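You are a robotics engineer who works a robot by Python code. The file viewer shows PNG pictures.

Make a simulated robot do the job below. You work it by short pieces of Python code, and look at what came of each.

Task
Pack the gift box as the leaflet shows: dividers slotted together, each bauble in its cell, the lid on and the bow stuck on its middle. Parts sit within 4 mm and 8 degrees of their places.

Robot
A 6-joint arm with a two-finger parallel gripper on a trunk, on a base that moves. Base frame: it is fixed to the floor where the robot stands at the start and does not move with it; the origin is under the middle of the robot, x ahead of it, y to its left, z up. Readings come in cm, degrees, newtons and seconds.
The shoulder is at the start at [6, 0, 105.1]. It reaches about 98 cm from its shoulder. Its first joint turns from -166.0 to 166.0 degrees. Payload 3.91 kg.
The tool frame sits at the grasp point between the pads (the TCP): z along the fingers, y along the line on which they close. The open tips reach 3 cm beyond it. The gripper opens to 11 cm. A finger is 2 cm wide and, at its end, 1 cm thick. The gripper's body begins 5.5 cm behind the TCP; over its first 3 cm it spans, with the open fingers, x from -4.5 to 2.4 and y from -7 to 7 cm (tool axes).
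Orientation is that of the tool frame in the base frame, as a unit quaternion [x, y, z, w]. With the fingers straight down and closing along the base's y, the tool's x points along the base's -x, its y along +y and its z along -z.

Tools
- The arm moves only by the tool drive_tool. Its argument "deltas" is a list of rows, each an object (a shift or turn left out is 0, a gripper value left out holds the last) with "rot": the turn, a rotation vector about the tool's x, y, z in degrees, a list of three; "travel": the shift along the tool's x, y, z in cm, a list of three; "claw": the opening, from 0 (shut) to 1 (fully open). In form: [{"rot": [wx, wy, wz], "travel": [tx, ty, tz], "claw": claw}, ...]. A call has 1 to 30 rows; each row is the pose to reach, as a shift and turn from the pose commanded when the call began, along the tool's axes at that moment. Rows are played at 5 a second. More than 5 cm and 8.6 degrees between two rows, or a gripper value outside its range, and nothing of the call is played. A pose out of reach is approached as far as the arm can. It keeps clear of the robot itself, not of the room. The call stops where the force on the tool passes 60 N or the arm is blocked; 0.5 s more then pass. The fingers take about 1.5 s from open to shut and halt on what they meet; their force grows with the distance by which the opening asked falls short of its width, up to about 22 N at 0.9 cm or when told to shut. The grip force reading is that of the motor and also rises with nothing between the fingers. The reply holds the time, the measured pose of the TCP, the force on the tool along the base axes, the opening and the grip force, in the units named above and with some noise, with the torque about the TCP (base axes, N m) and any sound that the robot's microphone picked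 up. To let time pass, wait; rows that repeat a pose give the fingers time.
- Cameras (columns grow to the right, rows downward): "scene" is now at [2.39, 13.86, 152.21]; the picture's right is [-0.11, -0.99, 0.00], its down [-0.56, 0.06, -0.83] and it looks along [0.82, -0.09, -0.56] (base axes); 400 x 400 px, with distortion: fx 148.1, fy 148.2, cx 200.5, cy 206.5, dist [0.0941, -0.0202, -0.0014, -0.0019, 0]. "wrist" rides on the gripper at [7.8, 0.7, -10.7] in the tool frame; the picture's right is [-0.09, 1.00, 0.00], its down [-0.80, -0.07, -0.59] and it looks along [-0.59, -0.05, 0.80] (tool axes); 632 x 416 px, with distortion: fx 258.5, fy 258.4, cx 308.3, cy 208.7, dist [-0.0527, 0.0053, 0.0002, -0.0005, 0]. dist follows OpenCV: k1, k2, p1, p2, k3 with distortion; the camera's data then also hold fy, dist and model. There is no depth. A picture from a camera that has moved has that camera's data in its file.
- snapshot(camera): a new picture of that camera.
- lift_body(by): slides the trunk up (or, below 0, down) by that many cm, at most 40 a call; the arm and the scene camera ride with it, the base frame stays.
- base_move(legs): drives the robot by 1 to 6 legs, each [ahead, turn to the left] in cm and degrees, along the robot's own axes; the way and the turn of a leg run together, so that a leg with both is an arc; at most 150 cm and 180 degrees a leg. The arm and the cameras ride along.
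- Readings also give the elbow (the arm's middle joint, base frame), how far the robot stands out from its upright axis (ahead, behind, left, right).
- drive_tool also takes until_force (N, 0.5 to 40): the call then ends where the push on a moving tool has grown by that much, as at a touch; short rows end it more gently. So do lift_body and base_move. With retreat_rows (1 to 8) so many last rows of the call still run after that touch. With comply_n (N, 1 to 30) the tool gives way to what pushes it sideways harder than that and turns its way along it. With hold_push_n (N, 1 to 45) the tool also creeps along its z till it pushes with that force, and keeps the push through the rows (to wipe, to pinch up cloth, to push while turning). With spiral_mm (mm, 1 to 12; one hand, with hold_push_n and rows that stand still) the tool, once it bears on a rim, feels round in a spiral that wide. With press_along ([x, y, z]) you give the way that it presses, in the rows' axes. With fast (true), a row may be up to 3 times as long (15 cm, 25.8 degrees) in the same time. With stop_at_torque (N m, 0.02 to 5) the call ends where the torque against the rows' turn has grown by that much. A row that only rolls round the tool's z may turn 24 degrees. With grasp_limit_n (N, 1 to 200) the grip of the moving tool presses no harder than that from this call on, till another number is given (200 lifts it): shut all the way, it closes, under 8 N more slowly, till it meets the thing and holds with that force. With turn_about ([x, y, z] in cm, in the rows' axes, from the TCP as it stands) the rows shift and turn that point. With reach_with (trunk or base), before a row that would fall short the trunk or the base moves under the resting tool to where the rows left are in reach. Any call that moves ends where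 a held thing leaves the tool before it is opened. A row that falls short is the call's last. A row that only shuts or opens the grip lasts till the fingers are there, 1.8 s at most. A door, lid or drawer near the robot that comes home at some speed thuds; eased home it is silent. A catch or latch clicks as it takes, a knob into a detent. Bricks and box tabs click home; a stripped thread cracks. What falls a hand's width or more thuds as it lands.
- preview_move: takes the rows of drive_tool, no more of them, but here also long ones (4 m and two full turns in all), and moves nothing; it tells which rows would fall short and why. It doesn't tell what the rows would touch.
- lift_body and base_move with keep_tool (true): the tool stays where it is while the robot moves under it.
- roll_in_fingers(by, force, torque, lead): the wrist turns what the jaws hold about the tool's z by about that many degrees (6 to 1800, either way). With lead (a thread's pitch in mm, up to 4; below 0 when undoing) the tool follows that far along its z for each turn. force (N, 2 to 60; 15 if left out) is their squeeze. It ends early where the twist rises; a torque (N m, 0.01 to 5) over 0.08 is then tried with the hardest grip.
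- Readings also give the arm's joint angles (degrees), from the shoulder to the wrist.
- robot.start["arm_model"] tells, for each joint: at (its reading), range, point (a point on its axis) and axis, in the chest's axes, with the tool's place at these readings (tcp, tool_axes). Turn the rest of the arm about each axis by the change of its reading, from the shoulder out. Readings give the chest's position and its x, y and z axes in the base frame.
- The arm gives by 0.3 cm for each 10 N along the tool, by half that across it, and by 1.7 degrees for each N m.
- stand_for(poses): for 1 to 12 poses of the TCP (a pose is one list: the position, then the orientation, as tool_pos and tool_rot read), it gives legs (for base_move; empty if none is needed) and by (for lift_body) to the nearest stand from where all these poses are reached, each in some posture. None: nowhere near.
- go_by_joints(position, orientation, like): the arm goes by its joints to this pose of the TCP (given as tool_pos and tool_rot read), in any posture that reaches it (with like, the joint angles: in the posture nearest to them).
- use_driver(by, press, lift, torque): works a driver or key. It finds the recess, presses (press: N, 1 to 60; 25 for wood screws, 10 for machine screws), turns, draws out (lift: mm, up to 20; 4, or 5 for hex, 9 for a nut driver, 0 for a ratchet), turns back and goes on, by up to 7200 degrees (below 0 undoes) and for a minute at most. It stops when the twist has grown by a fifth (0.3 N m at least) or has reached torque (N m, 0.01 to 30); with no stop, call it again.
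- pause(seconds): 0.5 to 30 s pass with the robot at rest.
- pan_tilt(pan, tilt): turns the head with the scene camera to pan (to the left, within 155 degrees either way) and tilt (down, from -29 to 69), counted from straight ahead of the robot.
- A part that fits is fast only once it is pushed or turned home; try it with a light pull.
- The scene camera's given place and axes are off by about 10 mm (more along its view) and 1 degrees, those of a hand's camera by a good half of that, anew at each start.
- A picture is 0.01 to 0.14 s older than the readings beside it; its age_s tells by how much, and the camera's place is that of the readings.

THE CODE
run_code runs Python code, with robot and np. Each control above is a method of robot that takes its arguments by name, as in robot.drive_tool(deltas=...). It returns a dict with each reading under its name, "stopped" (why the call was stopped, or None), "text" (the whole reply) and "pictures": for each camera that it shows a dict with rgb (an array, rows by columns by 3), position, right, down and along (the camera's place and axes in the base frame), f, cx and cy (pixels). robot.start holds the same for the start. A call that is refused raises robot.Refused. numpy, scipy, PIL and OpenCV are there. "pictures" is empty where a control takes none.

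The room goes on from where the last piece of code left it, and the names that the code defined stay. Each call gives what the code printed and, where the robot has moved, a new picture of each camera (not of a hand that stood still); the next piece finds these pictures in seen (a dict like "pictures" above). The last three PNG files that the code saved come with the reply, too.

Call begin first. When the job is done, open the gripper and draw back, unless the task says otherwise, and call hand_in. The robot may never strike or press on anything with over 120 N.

Request:
begin()

```text
The code runs in /workdir/runs/start0.
clock: 0.0
tool_pos: [36.72, -31.53, 100.99]
tool_rot: [0.0, 1.0, 0.0, -0.001]
contact_force: [1.2, -0.3, -0.2]
ft_torque: [-0.02, -0.02, 0.0]
width: 10.99
grip_force: 0.1
joint angles: [45.8, 14.3, 0.0, 116.7, 0.0, 49.0, -45.8]
elbow: [15.09, -9.81, 142.84]
trunk travel left (down, up): [-47.6, 13.4]
robot x, y, heading: [-0.08, -0.19, 0.2]
stands out: [42.5, 26.0, 26.3, 38.5]
chest position: [-0.01, -0.01, 105.02]
chest axes: [[1.0, 0.0001, -0.0001], [-0.0001, 1.0, 0.0], [0.0001, 0.0, 1.0]]
head pan, tilt: [-6.4, 34.4]
at 0 s; pictures: scene, wrist
```

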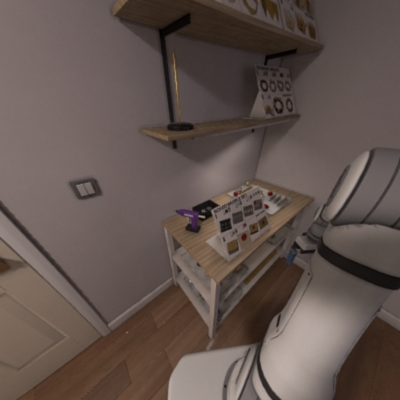

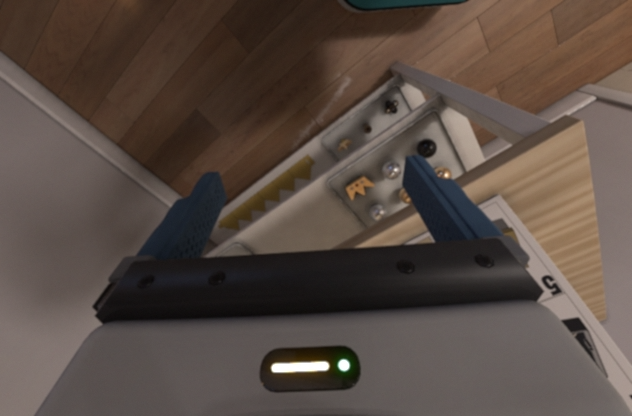

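```python
from PIL import Image
import cv2
print(robot.start.keys())
for k,v in robot.start.items():
    if k not in('pictures','text'): print(k, v)
for k,v in robot.start['pictures'].items():
    print(k,{a:b for a,b in v.items() if a!='rgb'})
im=robot.start['pictures']['scene']['rgb']
Image.fromarray(im[150:330,150:330]).resize((1080,1080),Image.LANCZOS).save('a.png')
```

```text
dict_keys(['stopped', 'text', 'clock', 'tool_pos', 'tool_rot', 'contact_force', 'ft_torque', 'width', 'grip_force', 'joint angles', 'elbow', 'trunk travel left (down, up)', 'robot x, y, heading', 'stands out', 'chest position', 'chest axes', 'head pan, tilt', 'pictures', 'arm_model'])
stopped None
clock 0.0
tool_pos [36.72, -31.53, 100.99]
tool_rot [0.0, 1.0, 0.0, -0.001]
contact_force [1.2, -0.3, -0.2]
ft_torque [-0.02, -0.02, 0.0]
width 10.99
grip_force 0.1
joint angles [45.8, 14.3, 0.0, 116.7, 0.0, 49.0, -45.8]
elbow [15.09, -9.81, 142.84]
trunk travel left (down, up) [-47.6, 13.4]
robot x, y, heading [-0.08, -0.19, 0.2]
stands out [42.5, 26.0, 26.3, 38.5]
chest position [-0.01, -0.01, 105.02]
chest axes [[1.0, 0.0001, -0.0001], [-0.0001, 1.0, 0.0], [0.0001, 0.0, 1.0]]
head pan, tilt [-6.4, 34.4]
arm_model {'at': [45.84, 14.25, 0.0, 116.74, -0.01, 49.01, -45.84], 'range': [[-164.0, 164.0], [-84.0, 118.0], [0.0, 0.0], [2.0, 147.0], [-164.0, 164.0], [-115.0, 115.0], [-172.0, 172.0]], 'point': [[5.99, 0.0, -15.98], [5.99, 0.0, 0.02], [8.05, -2.12, 11.65], [15.4, -9.69, 37.85], [23.36, -17.88, 32.94], [36.59, -31.5, 16.44], [36.59, -31.5, 9.44]], 'axis': [[0.0001, 0.0, -1.0], [0.7173, 0.6967, 0.0], [0.0, 0.0, 0.0], [0.7173, 0.6967, 0.0], [0.5259, -0.5415, -0.6559], [0.7173, 0.6968, 0.0], [0.0, 0.0, -1.0]], 'slides': [False, False, False, False, False, False, False], 'tcp': [36.59, -31.5, -4.06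], 'tool_axes': [[-1.0, -0.0001, 0.0], [-0.0001, 1.0, 0.0], [0.0, 0.0, -1.0]]}
scene {'position': array([  2.39,  13.86, 152.21]), 'right': array([-0.1121, -0.9937,  0.    ]), 'down': array([-0.5609,  0.0633, -0.8255]), 'along': array([ 0.8203, -0.0925, -0.5645]), 'f': 148.1, 'cx': 200.5, 'cy': 206.5, 'fy': 148.2, 'dist': array([ 0.0941, -0.0202, -0.0014, -0.0019,  0.    ]), 'model': 'radial', 'age_s': 0.017}
wrist {'position': array([ 28.86, -30.79, 111.62]), 'right': array([8.630e-02, 9.962e-01, 1.000e-04]), 'down': array([ 0.8013, -0.0695,  0.5941]), 'along': array([ 0.5919, -0.0512, -0.8043]), 'f': 258.5, 'cx': 308.3, 'cy': 208.7, 'fy': 258.4, 'dist': array([-0.0527,  0.0053,  0.0002, -0.0005,  0.    ]), 'model': 'radial', 'age_s': 0.039}
at 0 s; pictures: a.png
```

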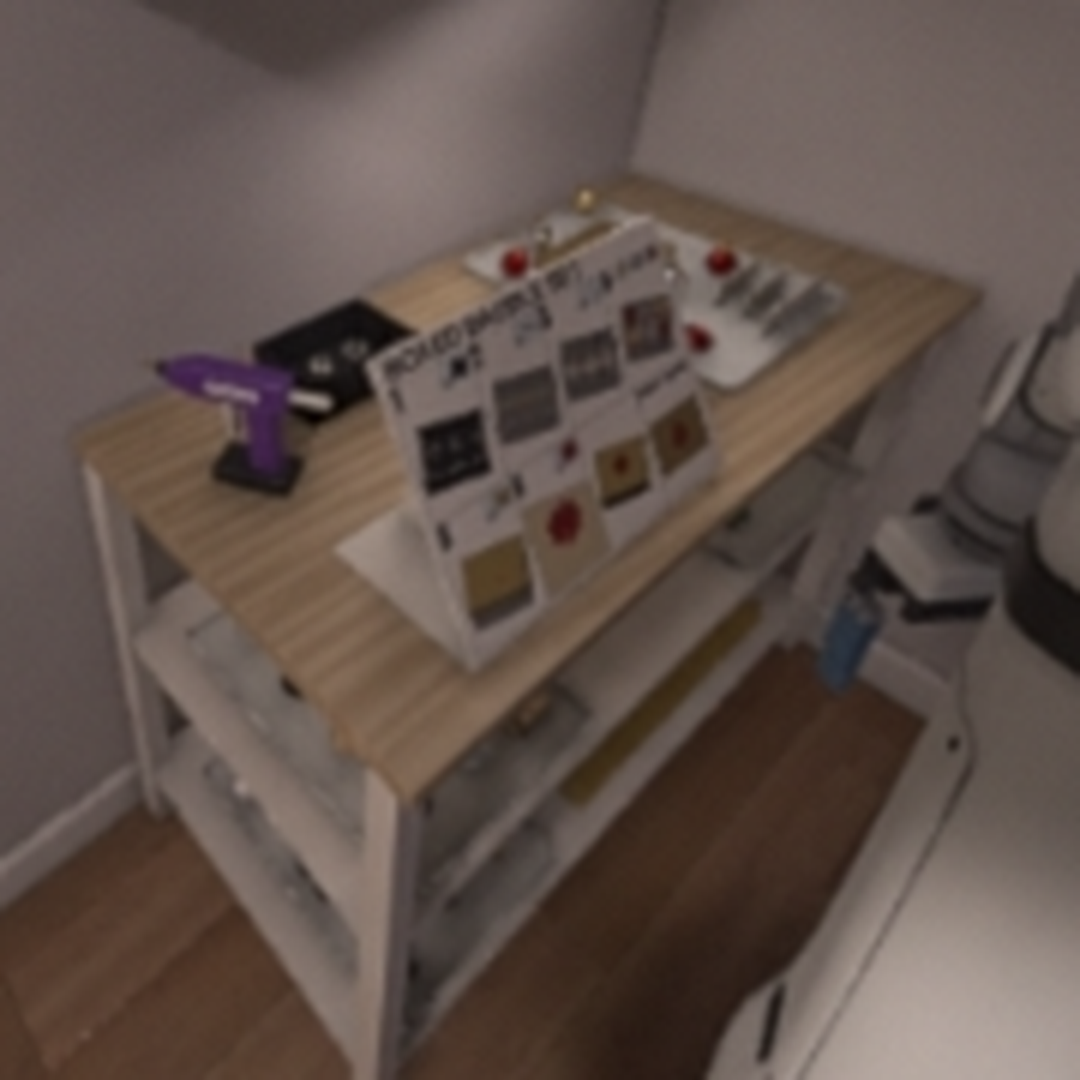

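```python
from scipy.spatial.transform import Rotation as Rot
np.set_printoptions(precision=2,suppress=True,linewidth=150)
def Kmat(c): return np.array([[c['f'],0,c['cx']],[0,c.get('fy',c['f']),c['cy']],[0,0,1.]])
def Rc(c):
    M=np.stack([c['right'],c['down'],c['along']],1)
    u,s,vt=np.linalg.svd(M); return u@vt
def ray(c,u,v):
    p=cv2.undistortPointsIter(np.array([[[u,v]]],float),Kmat(c),np.array(c['dist'],float),None,None,(cv2.TERM_CRITERIA_COUNT|cv2.TERM_CRITERIA_EPS,100,1e-10))[0,0]
    d=Rc(c)@np.array([p[0],p[1],1.]); return np.array(c['position'],float),d/np.linalg.norm(d)
def onz(c,u,v,z):
    o,d=ray(c,u,v); return o+d*(z-o[2])/d[2]
def proj(c,P):
    P=np.atleast_2d(np.array(P,float)); q=(P-c['position'])@Rc(c)
    uv,_=cv2.projectPoints(q,np.zeros(3),np.zeros(3),Kmat(c),np.array(c['dist'],float)); return uv[:,0]
def tri(obs):
    A=np.zeros((3,3));b=np.zeros(3);rs=[]
    for c,u,v in obs:
        o,d=ray(c,u,v);M=np.eye(3)-np.outer(d,d);A+=M;b+=M@o;rs.append((o,M))
    p=np.linalg.solve(A,b); return p,np.array([np.linalg.norm(M@(p-o)) for o,M in rs])
S0=robot.start['pictures']['scene'];W0=robot.start['pictures']['wrist']
p,e=tri([(S0,217.5,282.5),(W0,583,120)]);print(p,e)
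print(tri([(S0,228.5,262),(W0,500,196)]))
z=p[2]
for n,(u,v) in dict(nl=(405,795),fl=(75,445),fr=(632,172),nr=(982,290),box=(340,350),gun=(255,470),tray1=(735,390),tray2=(845,295),tray3=(465,262),tray4=(600,200),l1=(472,672),l2=(718,480)).items():
    print(n,onz(S0,150+u/6,150+v/6,z))
print(onz(S0,110,331,0),onz(S0,172,285,0),onz(S0,380,315,0),onz(S0,400,326,0),onz(W0,0,65,0),onz(W0,190,215,0))
```

```text
[40.29  1.44 81.84] [0.09 0.09]
(array([49.72, -6.44, 83.06]), array([0.21, 0.21]))
nl [40.19  1.44 81.84]
fl [85.54 31.69 81.84]
fr [153.29 -65.98  81.84]
nr [105.94 -97.51  81.84]
box [101.42  -2.44  81.84]
gun [78.71 10.81 81.84]
tray1 [ 87.01 -51.03  81.84]
tray2 [106.97 -77.98  81.84]
tray3 [123.41 -25.89  81.84]
tray4 [142.45 -55.53  81.84]
l1 [50.29 -6.85 81.84]
l2 [ 71.56 -40.82  81.84]
[58.   79.44  0.  ] [87.08 33.22 -0.  ] [  45.9  -143.07    0.  ] [  37.56 -150.57    0.  ] [  28.09 -155.88    0.  ] [ 109.66 -103.38    0.  ]
at 0 s; pictures: none, as the robot has not moved
```

```python
ims=[]
for pan,tilt in [(-60,45),(-120,45),(60,45),(-20,5)]:
    r=robot.pan_tilt(pan=pan,tilt=tilt)
    s=robot.snapshot(camera='scene')
    c=s['pictures']['scene']; ims.append(c)
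print(s.keys(), r['text'])
Image.fromarray(np.vstack([np.hstack([ims[0]['rgb'],ims[1]['rgb']]),np.hstack([ims[2]['rgb'],ims[3]['rgb']])])).resize((1200,1200),Image.LANCZOS).save('a.png')
```

```text
dict_keys(['stopped', 'text', 'taken', 'pictures']) clock: 8.3
tool_pos: [36.71, -31.53, 100.99]
tool_rot: [0.0, 1.0, 0.0, -0.001]
contact_force: [-0.1, 0.3, -0.1]
ft_torque: [-0.03, 0.02, -0.02]
width: 10.99
grip_force: 0.1
joint angles: [45.8, 14.3, 0.0, 116.7, 0.0, 49.0, -45.8]
elbow: [15.09, -9.81, 142.84]
trunk travel left (down, up): [-47.6, 13.4]
robot x, y, heading: [-0.08, -0.19, 0.2]
stands out: [42.5, 26.0, 26.3, 38.5]
chest position: [-0.01, -0.01, 105.02]
chest axes: [[1.0, 0.0, -0.0001], [0.0, 1.0, 0.0], [0.0001, 0.0, 1.0]]
head pan, tilt: [-19.9, 5.0]
at 8 s; pictures: scene, wrist, a.png
```

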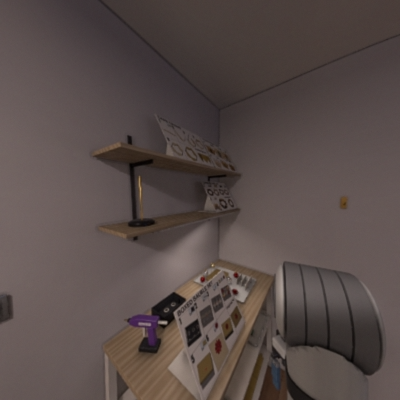

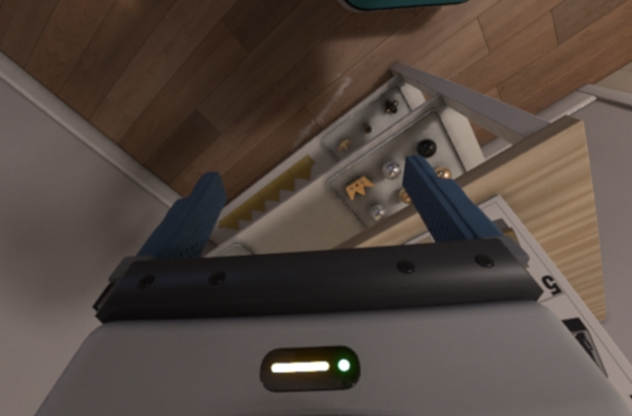

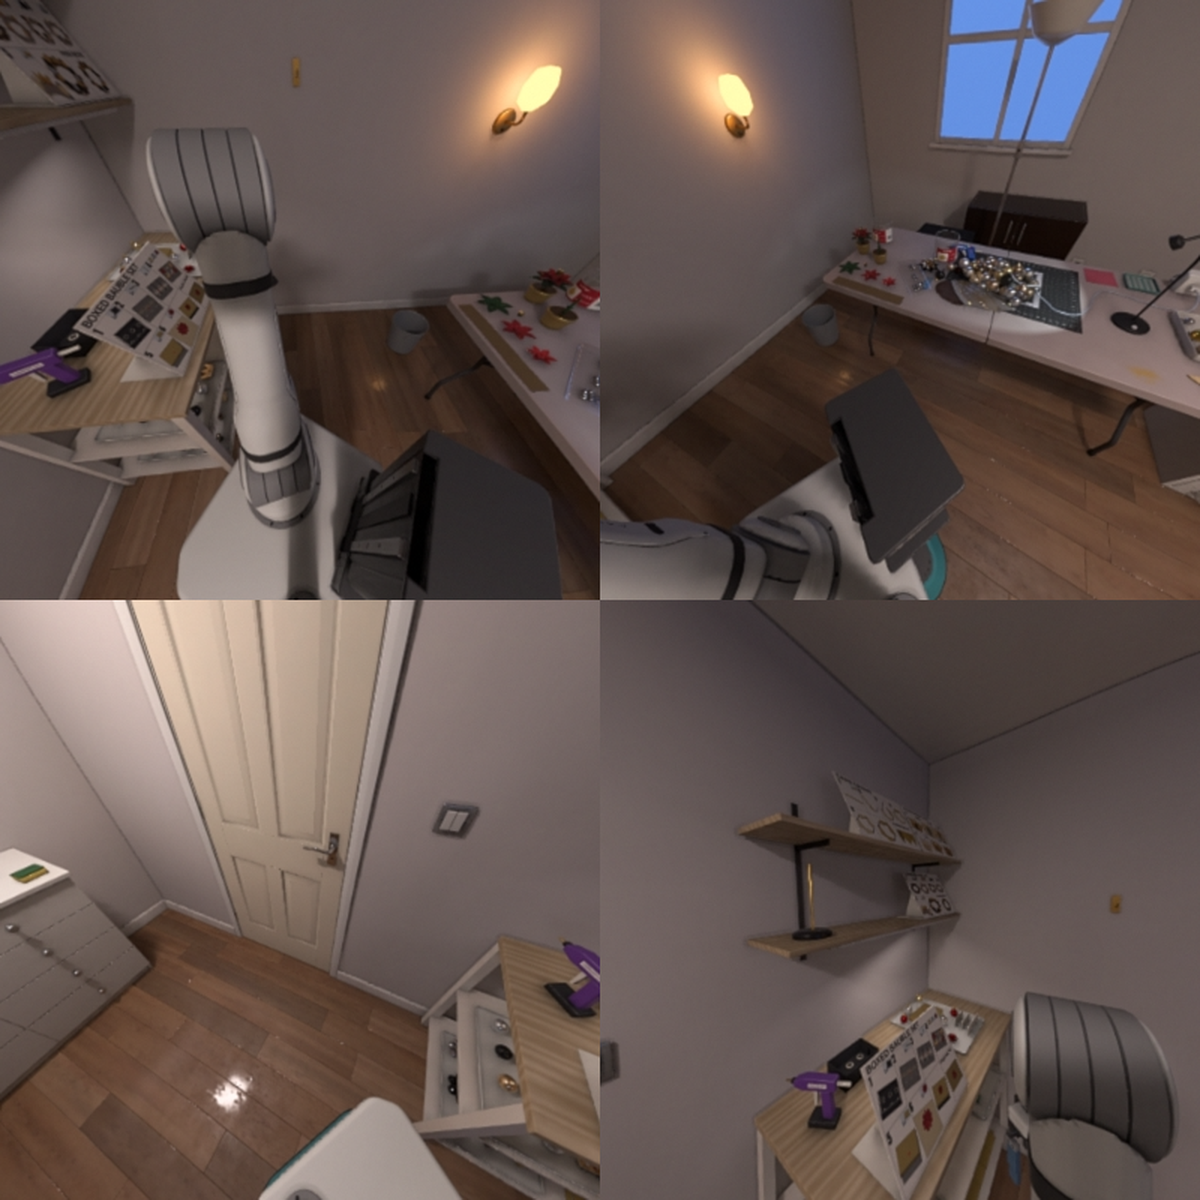

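```python
TH=np.radians(33.6); TO=np.array([40.2,1.4,0.]); RT=Rot.from_euler('z',TH)
def t2b(p): return RT.apply(np.array(p,float))+TO
def b2t(p): return RT.inv().apply(np.array(p,float)-TO)
def camT(c):
    d=dict(c); d['position']=b2t(c['position'])
    for k in('right','down','along'): d[k]=RT.inv().apply(c[k])
    return d
RD=Rot.from_quat([0,1,0,0])
def ori(yaw=0,pitch=0,roll=0): return Rot.from_euler('z',yaw,degrees=True)*Rot.from_euler('y',-pitch,degrees=True)*Rot.from_euler('x',roll,degrees=True)*RD
class St: pass
G=St(); G.last=robot.start
def pose(r=None):
    r=r or G.last
    return b2t(r['tool_pos']), RT.inv()*Rot.from_quat(r['tool_rot'])
def rep(r=None):
    r=r or G.last; p,R=pose(r); e=(R*RD.inv()).as_euler('ZYX',degrees=True)
    print('T',p,'ypr',np.array([e[0],-e[1],e[2]]),'F',RT.inv().apply(r['contact_force']),'tq',RT.inv().apply(r['ft_torque']),'w',r['width'],'g',r['grip_force'],'J',r['joint angles'],'elb',b2t(r['elbow']),'stop',r['stopped'],'t',r['clock'])
    for l in r['text'].split('\n'):
        if l.split(':')[0] not in('clock','tool_pos','tool_rot','contact_force','ft_torque','width','grip_force','joint angles','elbow','trunk travel left (down, up)','robot x, y, heading','stands out','chest position','chest axes','head pan, tilt'): print('   >',l)
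def mkrows(wps,step=4.,astep=7.,p0=None,R0=None):
    if p0 is None: p0,R0=pose()
    rows=[];pa,Ra=p0,R0
    for p,R in wps:
        p=np.array(p,float); R=Ra if R is None else R
        dv=(Ra.inv()*R).as_rotvec()
        n=int(max(1,np.ceil(np.linalg.norm(p-pa)/step),np.ceil(np.degrees(np.linalg.norm(dv))/astep)))
        for i in range(1,n+1):
            pi=pa+(p-pa)*i/n; Ri=Ra*Rot.from_rotvec(dv*i/n)
            rows.append((pi,Ri))
        pa,Ra=p,R
    return rows
def rel(rows,p0,R0):
    return [dict(travel=[float(x) for x in R0.inv().apply(p-p0)],rot=[float(x) for x in np.degrees((R0.inv()*R).as_rotvec())]) for p,R in rows]
def mv(p,R=None,step=4.,astep=7.,claw=None,quiet=False,**kw):
    rows=mkrows([(p,R)],step,astep)
    while rows:
        ch,rows=rows[:28],rows[28:]
        p0,R0=pose(); d=rel(ch,p0,R0)
        if claw is not None:
            for x in d: x['claw']=claw
        G.last=robot.drive_tool(deltas=d,**kw)
        if G.last['stopped']: break
    if not quiet or G.last['stopped']: rep()
    return G.last
def prev(p,R=None):
    p0,R0=pose(); rows=mkrows([(p,R)],8,14)
    r=robot.preview_move(deltas=rel(rows,p0,R0)); print(r['text']); return r
CAMP=np.array([7.8,0.7,-10.7])
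PICS={}
def snap(name,cam='wrist',save=None,scale=2):
    s=robot.snapshot(camera=cam); c=camT(s['pictures'][cam]); c['tool']=pose(); PICS[name]=c
    if save: 
        im=Image.fromarray(c['rgb']); im.resize((im.width*scale,im.height*scale),Image.LANCZOS).save(save)
    return c
G.last=robot.pan_tilt(pan=-20,tilt=35)
rep()
for i,(u,v) in enumerate([(370,365),(650,215)]): pass
R=ori(0,50); p=np.array([-22,-32,108.])-R.apply(CAMP); print(p)
prev(p,R)
```

```text
T [-21.13 -25.5  100.99] ypr [-33.6   -0.11   0.  ] F [ 0.08 -0.42  0.1 ] tq [-0.01  0.01  0.  ] w 10.99 g 0.1 J [45.8, 14.3, 0.0, 116.7, 0.0, 49.0, -45.8] elb [-27.12   4.56 142.84] stop None t 9.7
[ -8.79 -32.7  107.1 ]
every row is in reach
at 10 s; pictures: scene, wrist
```

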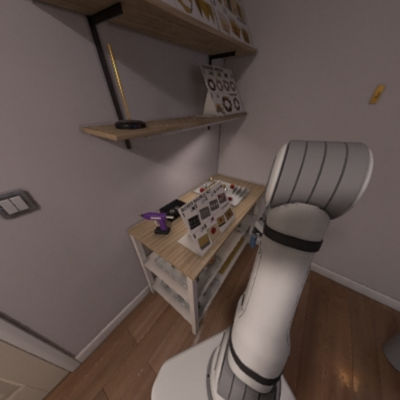

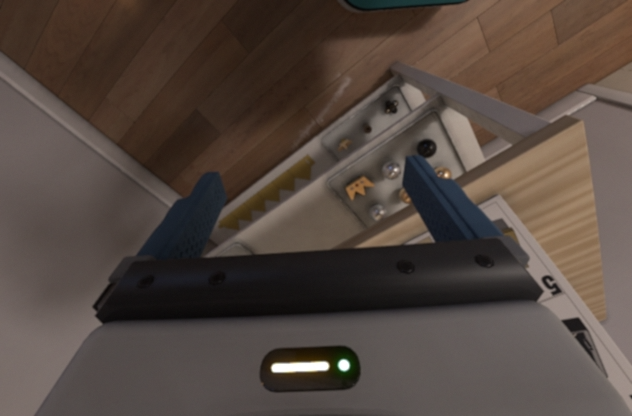

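```python
mv(p-np.array([3,0,0]),R)
c=snap('leaf1')
Image.fromarray(c['rgb'][::-1,::-1]).resize((1264,832),Image.LANCZOS).save('a.png')
```

```text
T [-11.86 -32.52 107.06] ypr [ 0.68 50.19 -0.79] F [-0.05 -0.8   0.1 ] tq [0.01 0.01 0.01] w 10.99 g 0.0 J [54.5, 23.0, 0.0, 105.7, 57.8, 65.2, -121.2] elb [-28.28  -1.24 140.43] stop None t 11.8
   > joints allow a turn about the tool's z of: [290.0, -50.0]
at 12 s; pictures: scene, wrist, a.png
```

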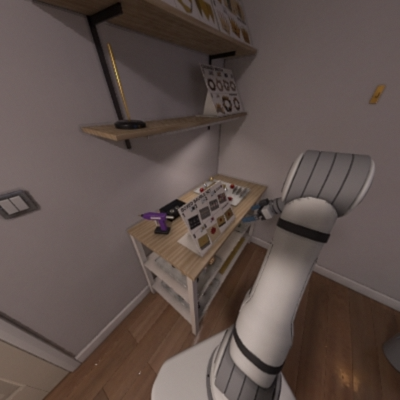

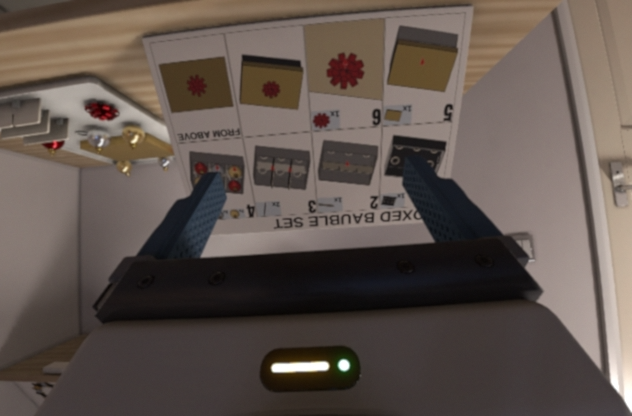

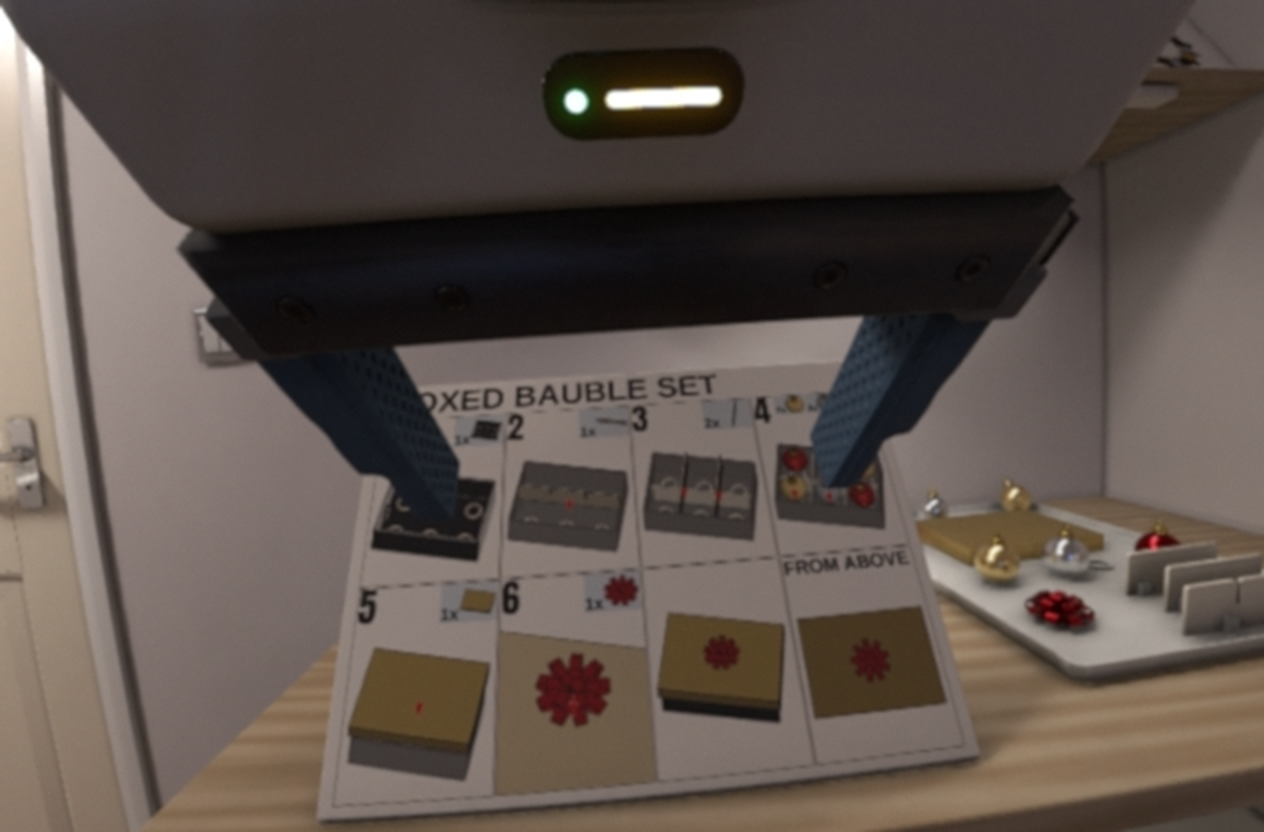

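```python
c=PICS['leaf1']; S0T=camT(S0)
print(onz(c,473,7,82),onz(c,143,37,82))
print(tri([(c,473,7),(S0T,228.7,262)]))
print(tri([(c,143,37),(S0T,150+718/6,150+480/6)]))
# top edge: intersect
o,d=ray(S0T,150+365/6,150+362/6)
for t in np.arange(70,100,3): P=o+d*t; print(P,proj(c,P))
```

```text
[  5.57 -11.03  82.  ] [  5.34 -54.03  82.  ]
(array([  3.69, -11.96,  83.13]), array([0.4, 0.4]))
(array([  2.55, -51.7 ,  83.57]), array([0.83, 0.83]))
[ 15.61  -8.84 111.32] [[472.2  234.44]]
[ 17.33 -10.56 109.56] [[454.66 223.87]]
[ 19.05 -12.28 107.81] [[438.45 214.15]]
[ 20.78 -14.   106.06] [[423.44 205.18]]
[ 22.5  -15.72 104.31] [[409.53 196.9 ]]
[ 24.22 -17.44 102.55] [[396.6  189.24]]
[ 25.95 -19.16 100.8 ] [[384.59 182.14]]
[ 27.67 -20.88  99.05] [[373.39 175.55]]
[ 29.39 -22.6   97.3 ] [[362.94 169.41]]
[ 31.12 -24.32  95.54] [[353.18 163.69]]
at 12 s; pictures: none, as the robot has not moved
```

```python
R=ori(0,46)
out=[]
for i,Y in enumerate([-22,-43]):
    cam=np.array([12.5,Y,100])+22*np.array([-0.906,0,0.42])
    mv(cam-R.apply(CAMP),R)
    c=snap('leaf%d'%(i+2))
    Image.fromarray(c['rgb'][:260,130:500][::-1,::-1]).resize((1480,1040),Image.LANCZOS).save('ab'[i]+'.png')
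```

```text
T [  5.75 -22.72 107.47] ypr [-0.13 45.89  0.22] F [-0.61 -0.56  0.  ] tq [ 0.01  0.   -0.01] w 10.99 g 0.0 J [29.9, 15.7, 0.0, 114.2, 62.9, 46.3, -107.8] elb [-22.64   4.86 142.66] stop None t 13.5
   > joints allow a turn about the tool's z of: [280.0, -60.0]
T [  5.49 -43.71 107.27] ypr [-0.12 46.01  0.58] F [-0.19  0.25 -0.1 ] tq [-0.01 -0.03 -0.03] w 10.99 g 0.1 J [38.5, 41.4, 0.0, 71.6, 50.9, 62.0, -95.3] elb [-20.18  -9.98 132.36] stop None t 15.1
   > joints allow a turn about the tool's z of: [260.0, -70.0]
at 15 s; pictures: scene, wrist, a.png, b.png
```

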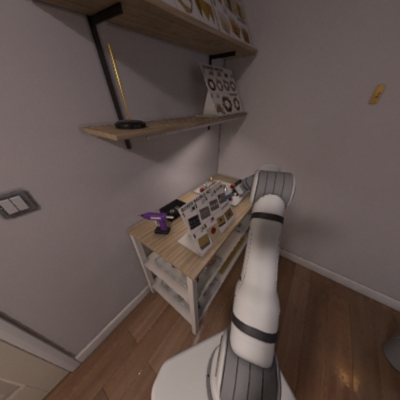

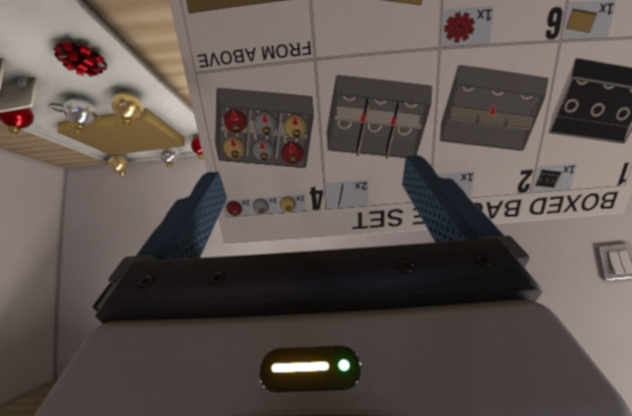

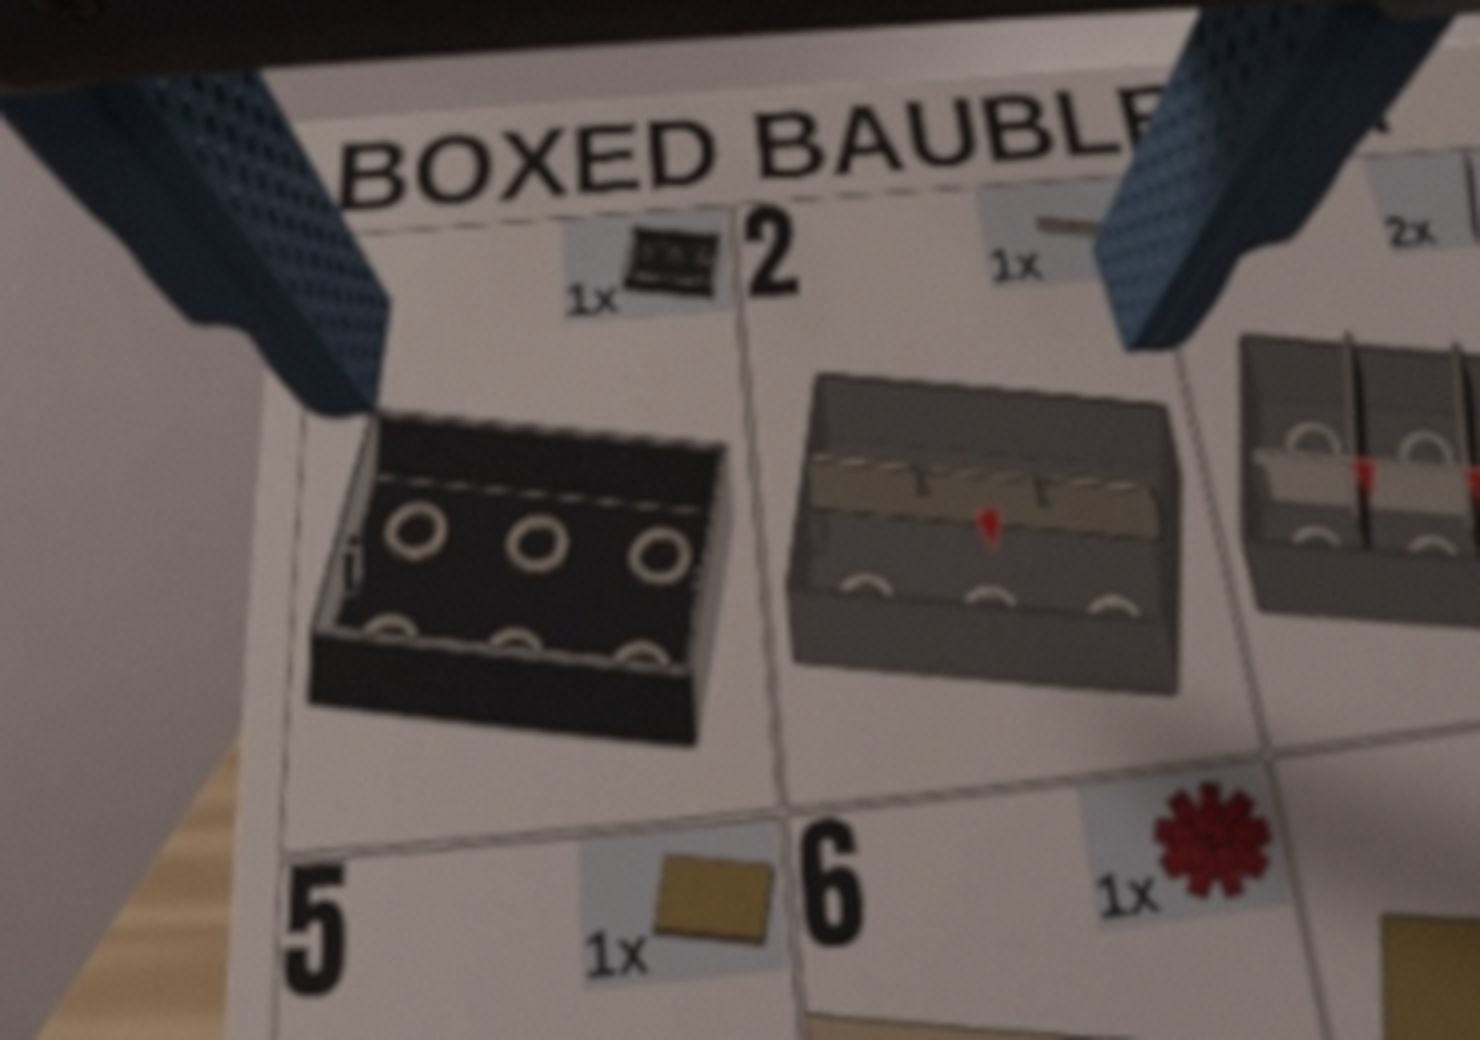

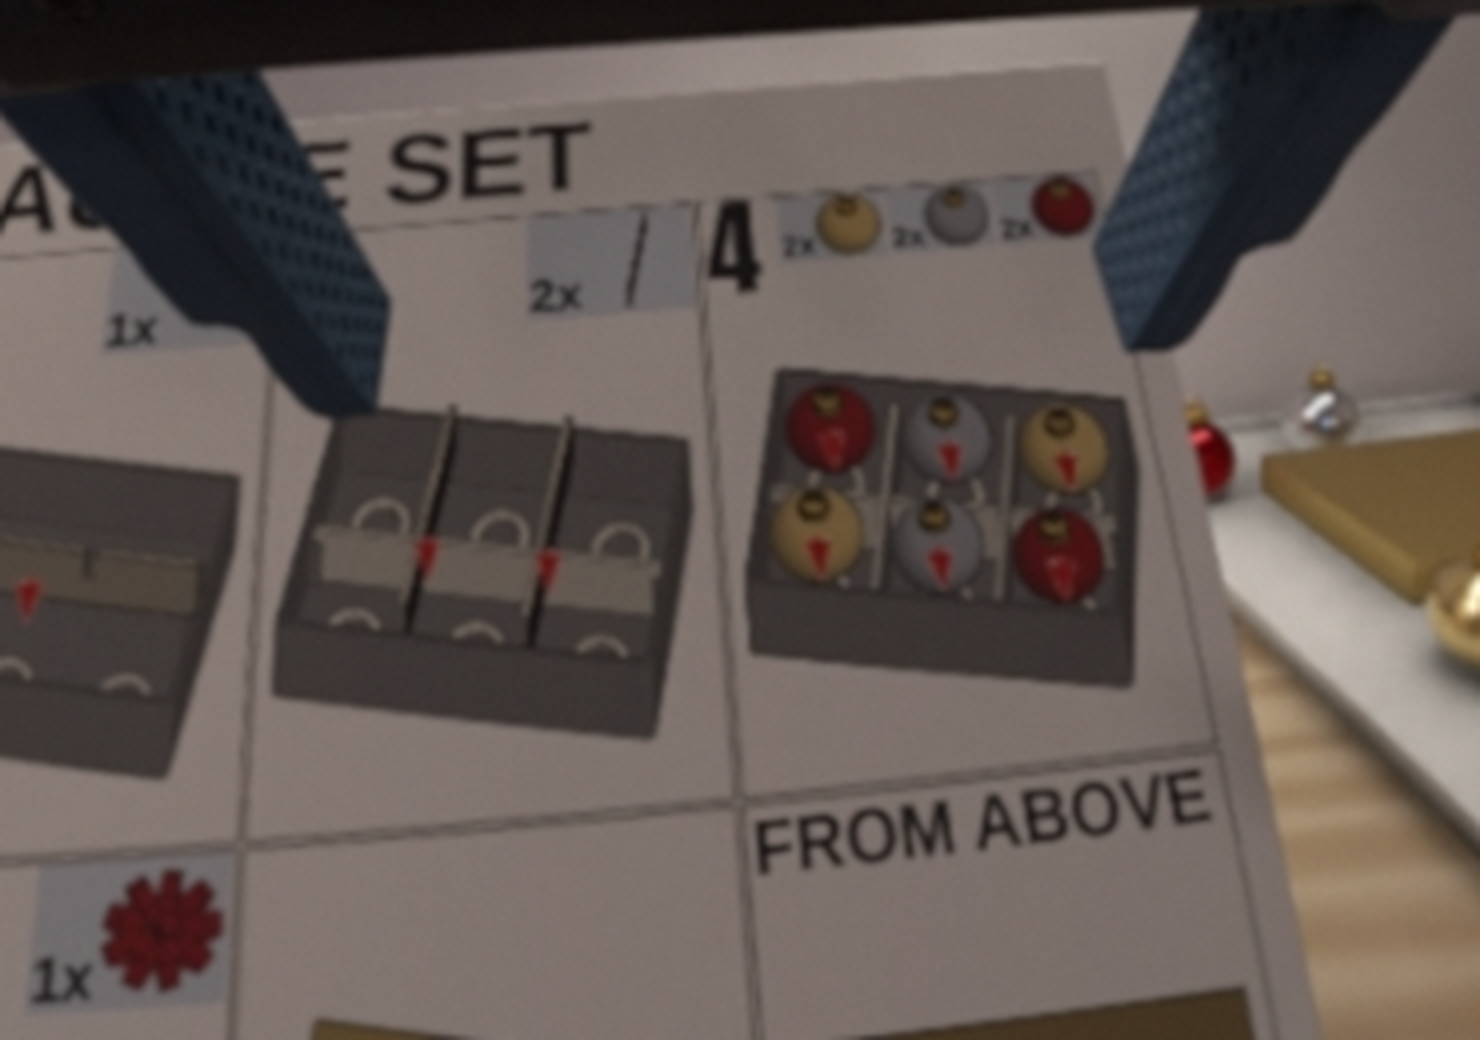

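```python
mv([-12,-25,112],ori(0,20))
c1=camT(ims[1]); c0=camT(ims[0]); c3=camT(ims[3])
print('other table',onz(c1,148,189,75),onz(c1,399,283,75),onz(c0,298,199,75),onz(c0,399,330,75),'bin',onz(c0,270,234,0))
print('wall',onz(c0,190,208,0),onz(c0,295,203,0))
s=snap('sc1','scene')
print('shelf',tri([(S0T,168,139),(s,110,138)]))
for X in (30,33,36):
    for (u,v) in [(168,139),(299,115)]:
        o,d=ray(S0T,u,v); print(o+d*(X-o[0])/d[0])
o,d=ray(S0T,139,129); print(o+d*(56-o[0])/d[0])
```

```text
T [-11.81 -24.87 111.83] ypr [-0.14 20.12 -0.28] F [ 0.06 -2.08  0.4 ] tq [ 0.03 -0.01  0.03] w 10.99 g 0.0 J [42.8, 7.5, 0.0, 109.0, 22.7, 60.3, -86.9] elb [-27.28   9.13 144.05] stop None t 16.9
   > joints allow a turn about the tool's z of: [260.0, -80.0]
other table [-107.13  -46.61   75.  ] [-104.36  101.1    75.  ] [-109.58  -49.93   75.  ] [-107.42   22.91   75.  ] bin [-122.22  -70.14    0.  ]
wall [ -27.29 -119.63    0.  ] [-177.48 -120.1     0.  ]
shelf (array([  5.54,  14.74, 145.96]), array([0.06, 0.06]))
[ 30.     1.29 141.  ]
[  30.   -108.48  142.7 ]
[ 33.    -0.36 140.38]
[  33.   -116.16  142.17]
[ 36.    -2.01 139.77]
[  36.   -123.85  141.65]
[ 56.     1.57 141.34]
at 17 s; pictures: scene, wrist
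```

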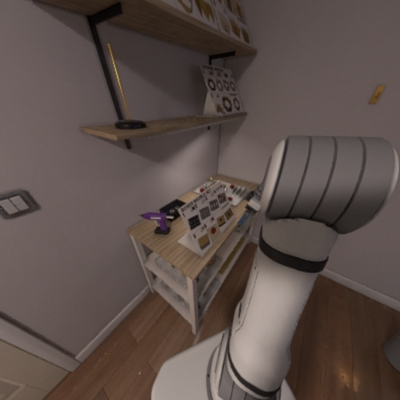

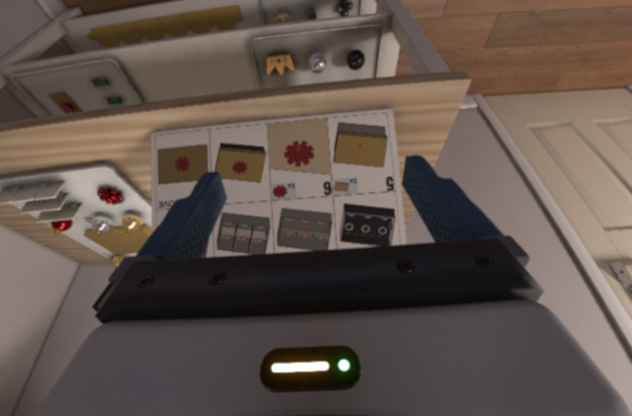

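```python
G.last=robot.lift_body(by=10); rep()
mv(b2t([32,-12,112]),ori(-33.6,0))
print(G.last['stands out'])
G.last=robot.base_move(legs=[[-12,0],[0,-56.4],[88,0],[0,90]]); rep()
def basep():
    r=G.last; a=r['chest axes'][0]; print('chest',b2t(r['chest position']),np.degrees(np.arctan2(a[1],a[0])-TH),'odo',b2t(list(r['robot x, y, heading'][:2])+[0]),r['robot x, y, heading'][2]-np.degrees(TH),r['stands out'],r['trunk travel left (down, up)'])
basep()
```

```text
T [-11.95 -24.97 121.86] ypr [-0.05 20.04 -0.15] F [0.33 1.22 0.8 ] tq [-0.01 -0.02  0.02] w 10.99 g 0.0 J [42.8, 7.6, 0.0, 108.8, 22.6, 60.5, -86.9] elb [-26.88   8.88 154.19] stop None t 18.6
T [-13.98  -6.57 112.01] ypr [-33.71  -0.11  -0.  ] F [-0.22 -0.33 -1.2 ] tq [-0.01  0.04  0.  ] w 10.99 g 0.2 J [24.3, -6.5, 0.0, 139.8, -0.2, 46.7, -24.1] elb [-29.45  18.39 155.35] stop None t 20.5
   > joints allow a turn about the tool's z of: [190.0, -140.0]
[38.0, 26.0, 26.3, 26.3]
T [-13.34 -72.15 112.07] ypr [-0.72 -0.    0.  ] F [ 0.56 -0.25  0.7 ] tq [-0.02 -0.01 -0.03] w 10.99 g 0.1 J [24.2, -6.7, 0.0, 139.9, -0.1, 46.7, -24.0] elb [-40.25 -59.73 155.37] stop None t 34.4
chest [-45.43 -59.88 115.07] -0.6282574985966802 odo [-45.57 -59.85   0.  ] -0.6000000000000014 [37.9, 26.0, 26.3, 26.3] [-57.6, 3.4]
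at 34 s; pictures: scene, wrist
```

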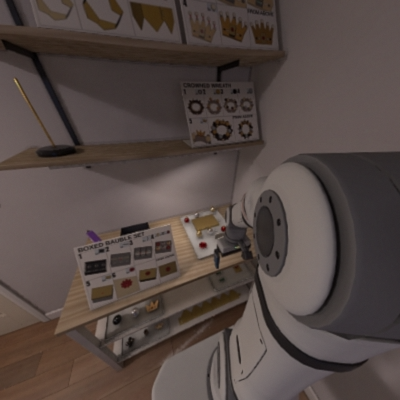

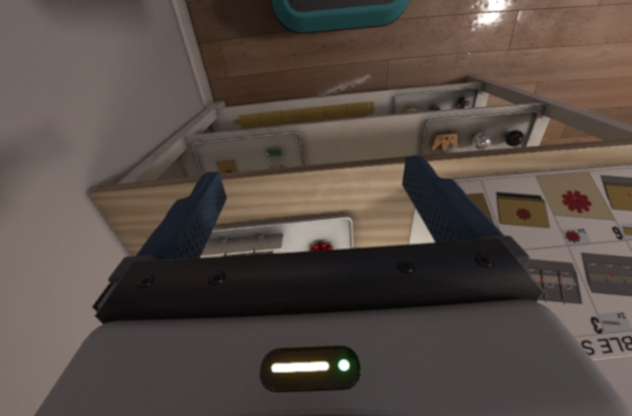

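```python
c=snap('base1')
print([onz(c,340,31,z) for z in (5,15,25)], onz(c,340,165,82), onz(c,89,190,82), onz(c,600,147,82))
G.last=robot.base_move(legs=[[14,0.6]]); basep()
mv([20,-85,108],ori(0,0))
c=snap('tray1',save='a.png')
```

```text
[array([-17.25, -59.72,   5.  ]), array([-17.58, -60.71,  15.  ]), array([-17.9 , -61.69,  25.  ])] [  0.07 -67.9   82.  ] [   0.4  -116.22   82.  ] [  0.45 -21.55  82.  ]
chest [-31.18 -59.87 115.08] -0.04024022106212364 odo [-31.47 -60.     0.  ] 0.10000000000000142 [38.0, 26.0, 26.3, 26.3] [-57.6, 3.4]
T [ 19.8  -85.05 108.21] ypr [-0.14 -0.11  0.03] F [-0.33  0.22  0.  ] tq [-0.02 -0.01 -0.03] w 10.99 g 0.1 J [29.0, 25.8, 0.0, 104.1, -0.1, 50.2, -28.9] elb [ -7.08 -70.19 149.45] stop None t 37.7
   > joints allow a turn about the tool's z of: [200.0, -140.0]
at 38 s; pictures: scene, wrist, a.png
```

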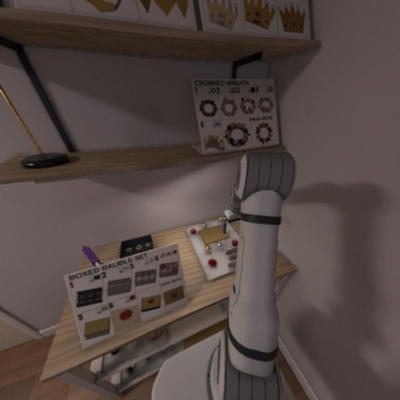

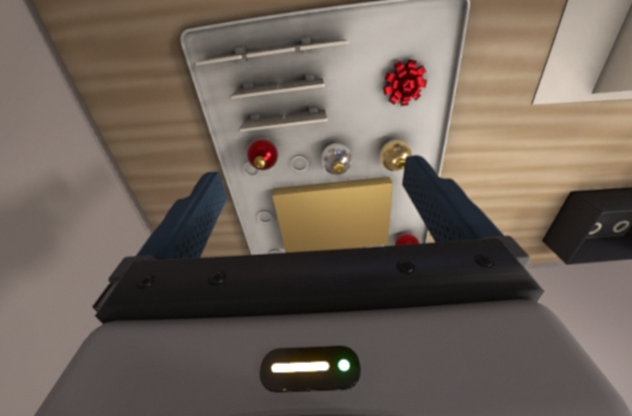

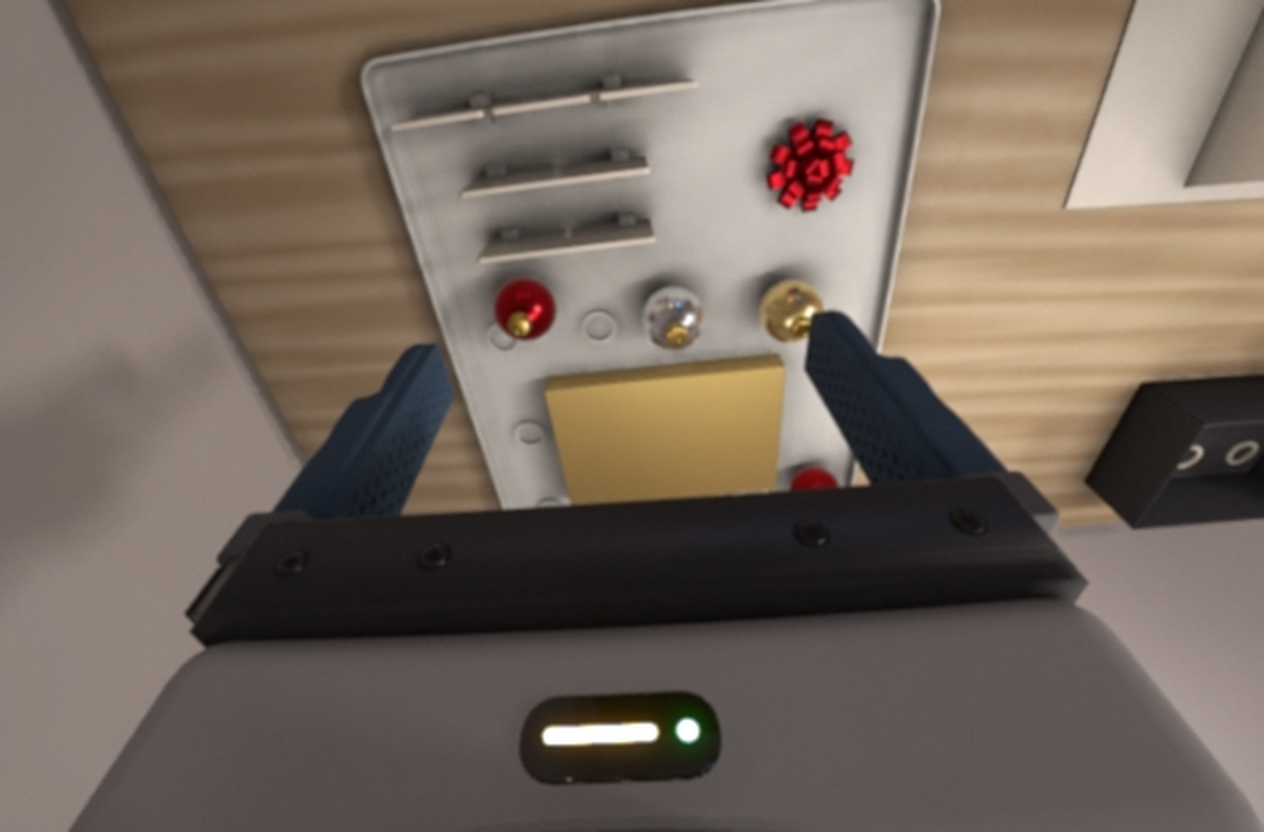

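```python
views=[([34,-85,100],ori(0,0)),([26,-80,99],ori(35,0)),([22,-88,98],ori(-35,0)),([17,-85,96],ori(0,25)),([22,-92,96],ori(70,5)),([24,-84,98],ori(-80,5)),([22,-85,94],ori(0,-10))]
for i,(p,R) in enumerate(views):
    mv(p,R); robot.pause(seconds=0.5); G.last=robot.pause(seconds=0.5)
    snap('cal%d'%i)
def sheet(names,fn,crop=(0,270),cols=2,scale=1.2):
    ims=[PICS[n]['rgb'][crop[0]:crop[1]] for n in names]
    while len(ims)%cols: ims.append(np.zeros_like(ims[0]))
    im=np.vstack([np.hstack(ims[i:i+cols]) for i in range(0,len(ims),cols)])
    Image.fromarray(im).resize((int(im.shape[1]*scale),int(im.shape[0]*scale)),Image.LANCZOS).save(fn)
sheet(['cal%d'%i for i in range(7)],'a.png')
```

```text
T [ 34.2  -85.07  99.92] ypr [-0.14 -0.14 -0.08] F [0.39 0.58 0.  ] tq [ 0.01  0.02 -0.03] w 10.99 g 0.1 J [22.8, 48.0, 0.0, 77.8, -0.2, 54.3, -22.7] elb [  4.54 -72.42 139.11] stop None t 39.1
   > joints allow a turn about the tool's z of: [190.0, -150.0]
T [ 25.85 -79.87  98.92] ypr [35.62 -0.04 -0.25] F [ 0.67 -0.08 -1.3 ] tq [ 0.01 -0.04  0.03] w 10.99 g 0.1 J [21.2, 37.5, 0.0, 100.7, -0.1, 41.4, -56.8] elb [  0.28 -69.67 144.61] stop None t 41.6
   > joints allow a turn about the tool's z of: [230.0, -110.0]
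T [ 22.1  -87.85  98.09] ypr [-34.97  -0.12   0.46] F [ 0.22 -0.03  0.7 ] tq [-0.02  0.    0.  ] w 10.99 g 0.1 J [30.7, 38.5, 0.0, 100.5, 0.6, 41.1, 3.8] elb [ -1.55 -74.29 143.67] stop None t 45.3
   > joints allow a turn about the tool's z of: [160.0, -170.0]
T [ 16.93 -84.98  95.94] ypr [-0.22 25.04 -0.15] F [ 0.11 -0.19 -0.4 ] tq [-0.01 -0.03  0.01] w 10.99 g 0.0 J [36.8, 31.5, 0.0, 125.9, 82.4, 14.7, -116.0] elb [ -5.96 -74.56 147.27] stop None t 48.2
   > joints allow a turn about the tool's z of: [290.0, -60.0]
T [ 21.94 -92.15  96.09] ypr [69.97  4.91  0.07] F [-0.14  0.69 -0.5 ] tq [ 0.02 -0.04 -0.03] w 10.99 g 0.0 J [35.9, 43.4, 0.0, 94.9, 6.7, 43.2, -110.9] elb [ -0.57 -77.82 141.31] stop None t 51.9
   > joints allow a turn about the tool's z of: [280.0, -60.0]
T [ 24.04 -83.95  97.73] ypr [-80.21   5.14  -0.04] F [-0.44  0.05 -0.1 ] tq [-0.05 -0.03 -0.01] w 10.99 g 0.1 J [24.4, 37.7, 0.0, 102.8, -7.1, 36.8, 61.3] elb [ -0.29 -71.43 144.28] stop None t 57.6
   > joints allow a turn about the tool's z of: [110.0, -230.0]
T [ 21.98 -85.06  94.23] ypr [-0.2  -9.99  0.24] F [-0.83 -0.17 -0.4 ] tq [-0.   -0.02  0.04] w 10.99 g 0.1 J [26.3, 44.4, 0.0, 97.0, -5.7, 47.9, -22.1] elb [  2.33 -73.36 140.97] stop None t 61.3
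   > joints allow a turn about the tool's z of: [190.0, -150.0]
at 62 s; pictures: scene, wrist, a.png
```

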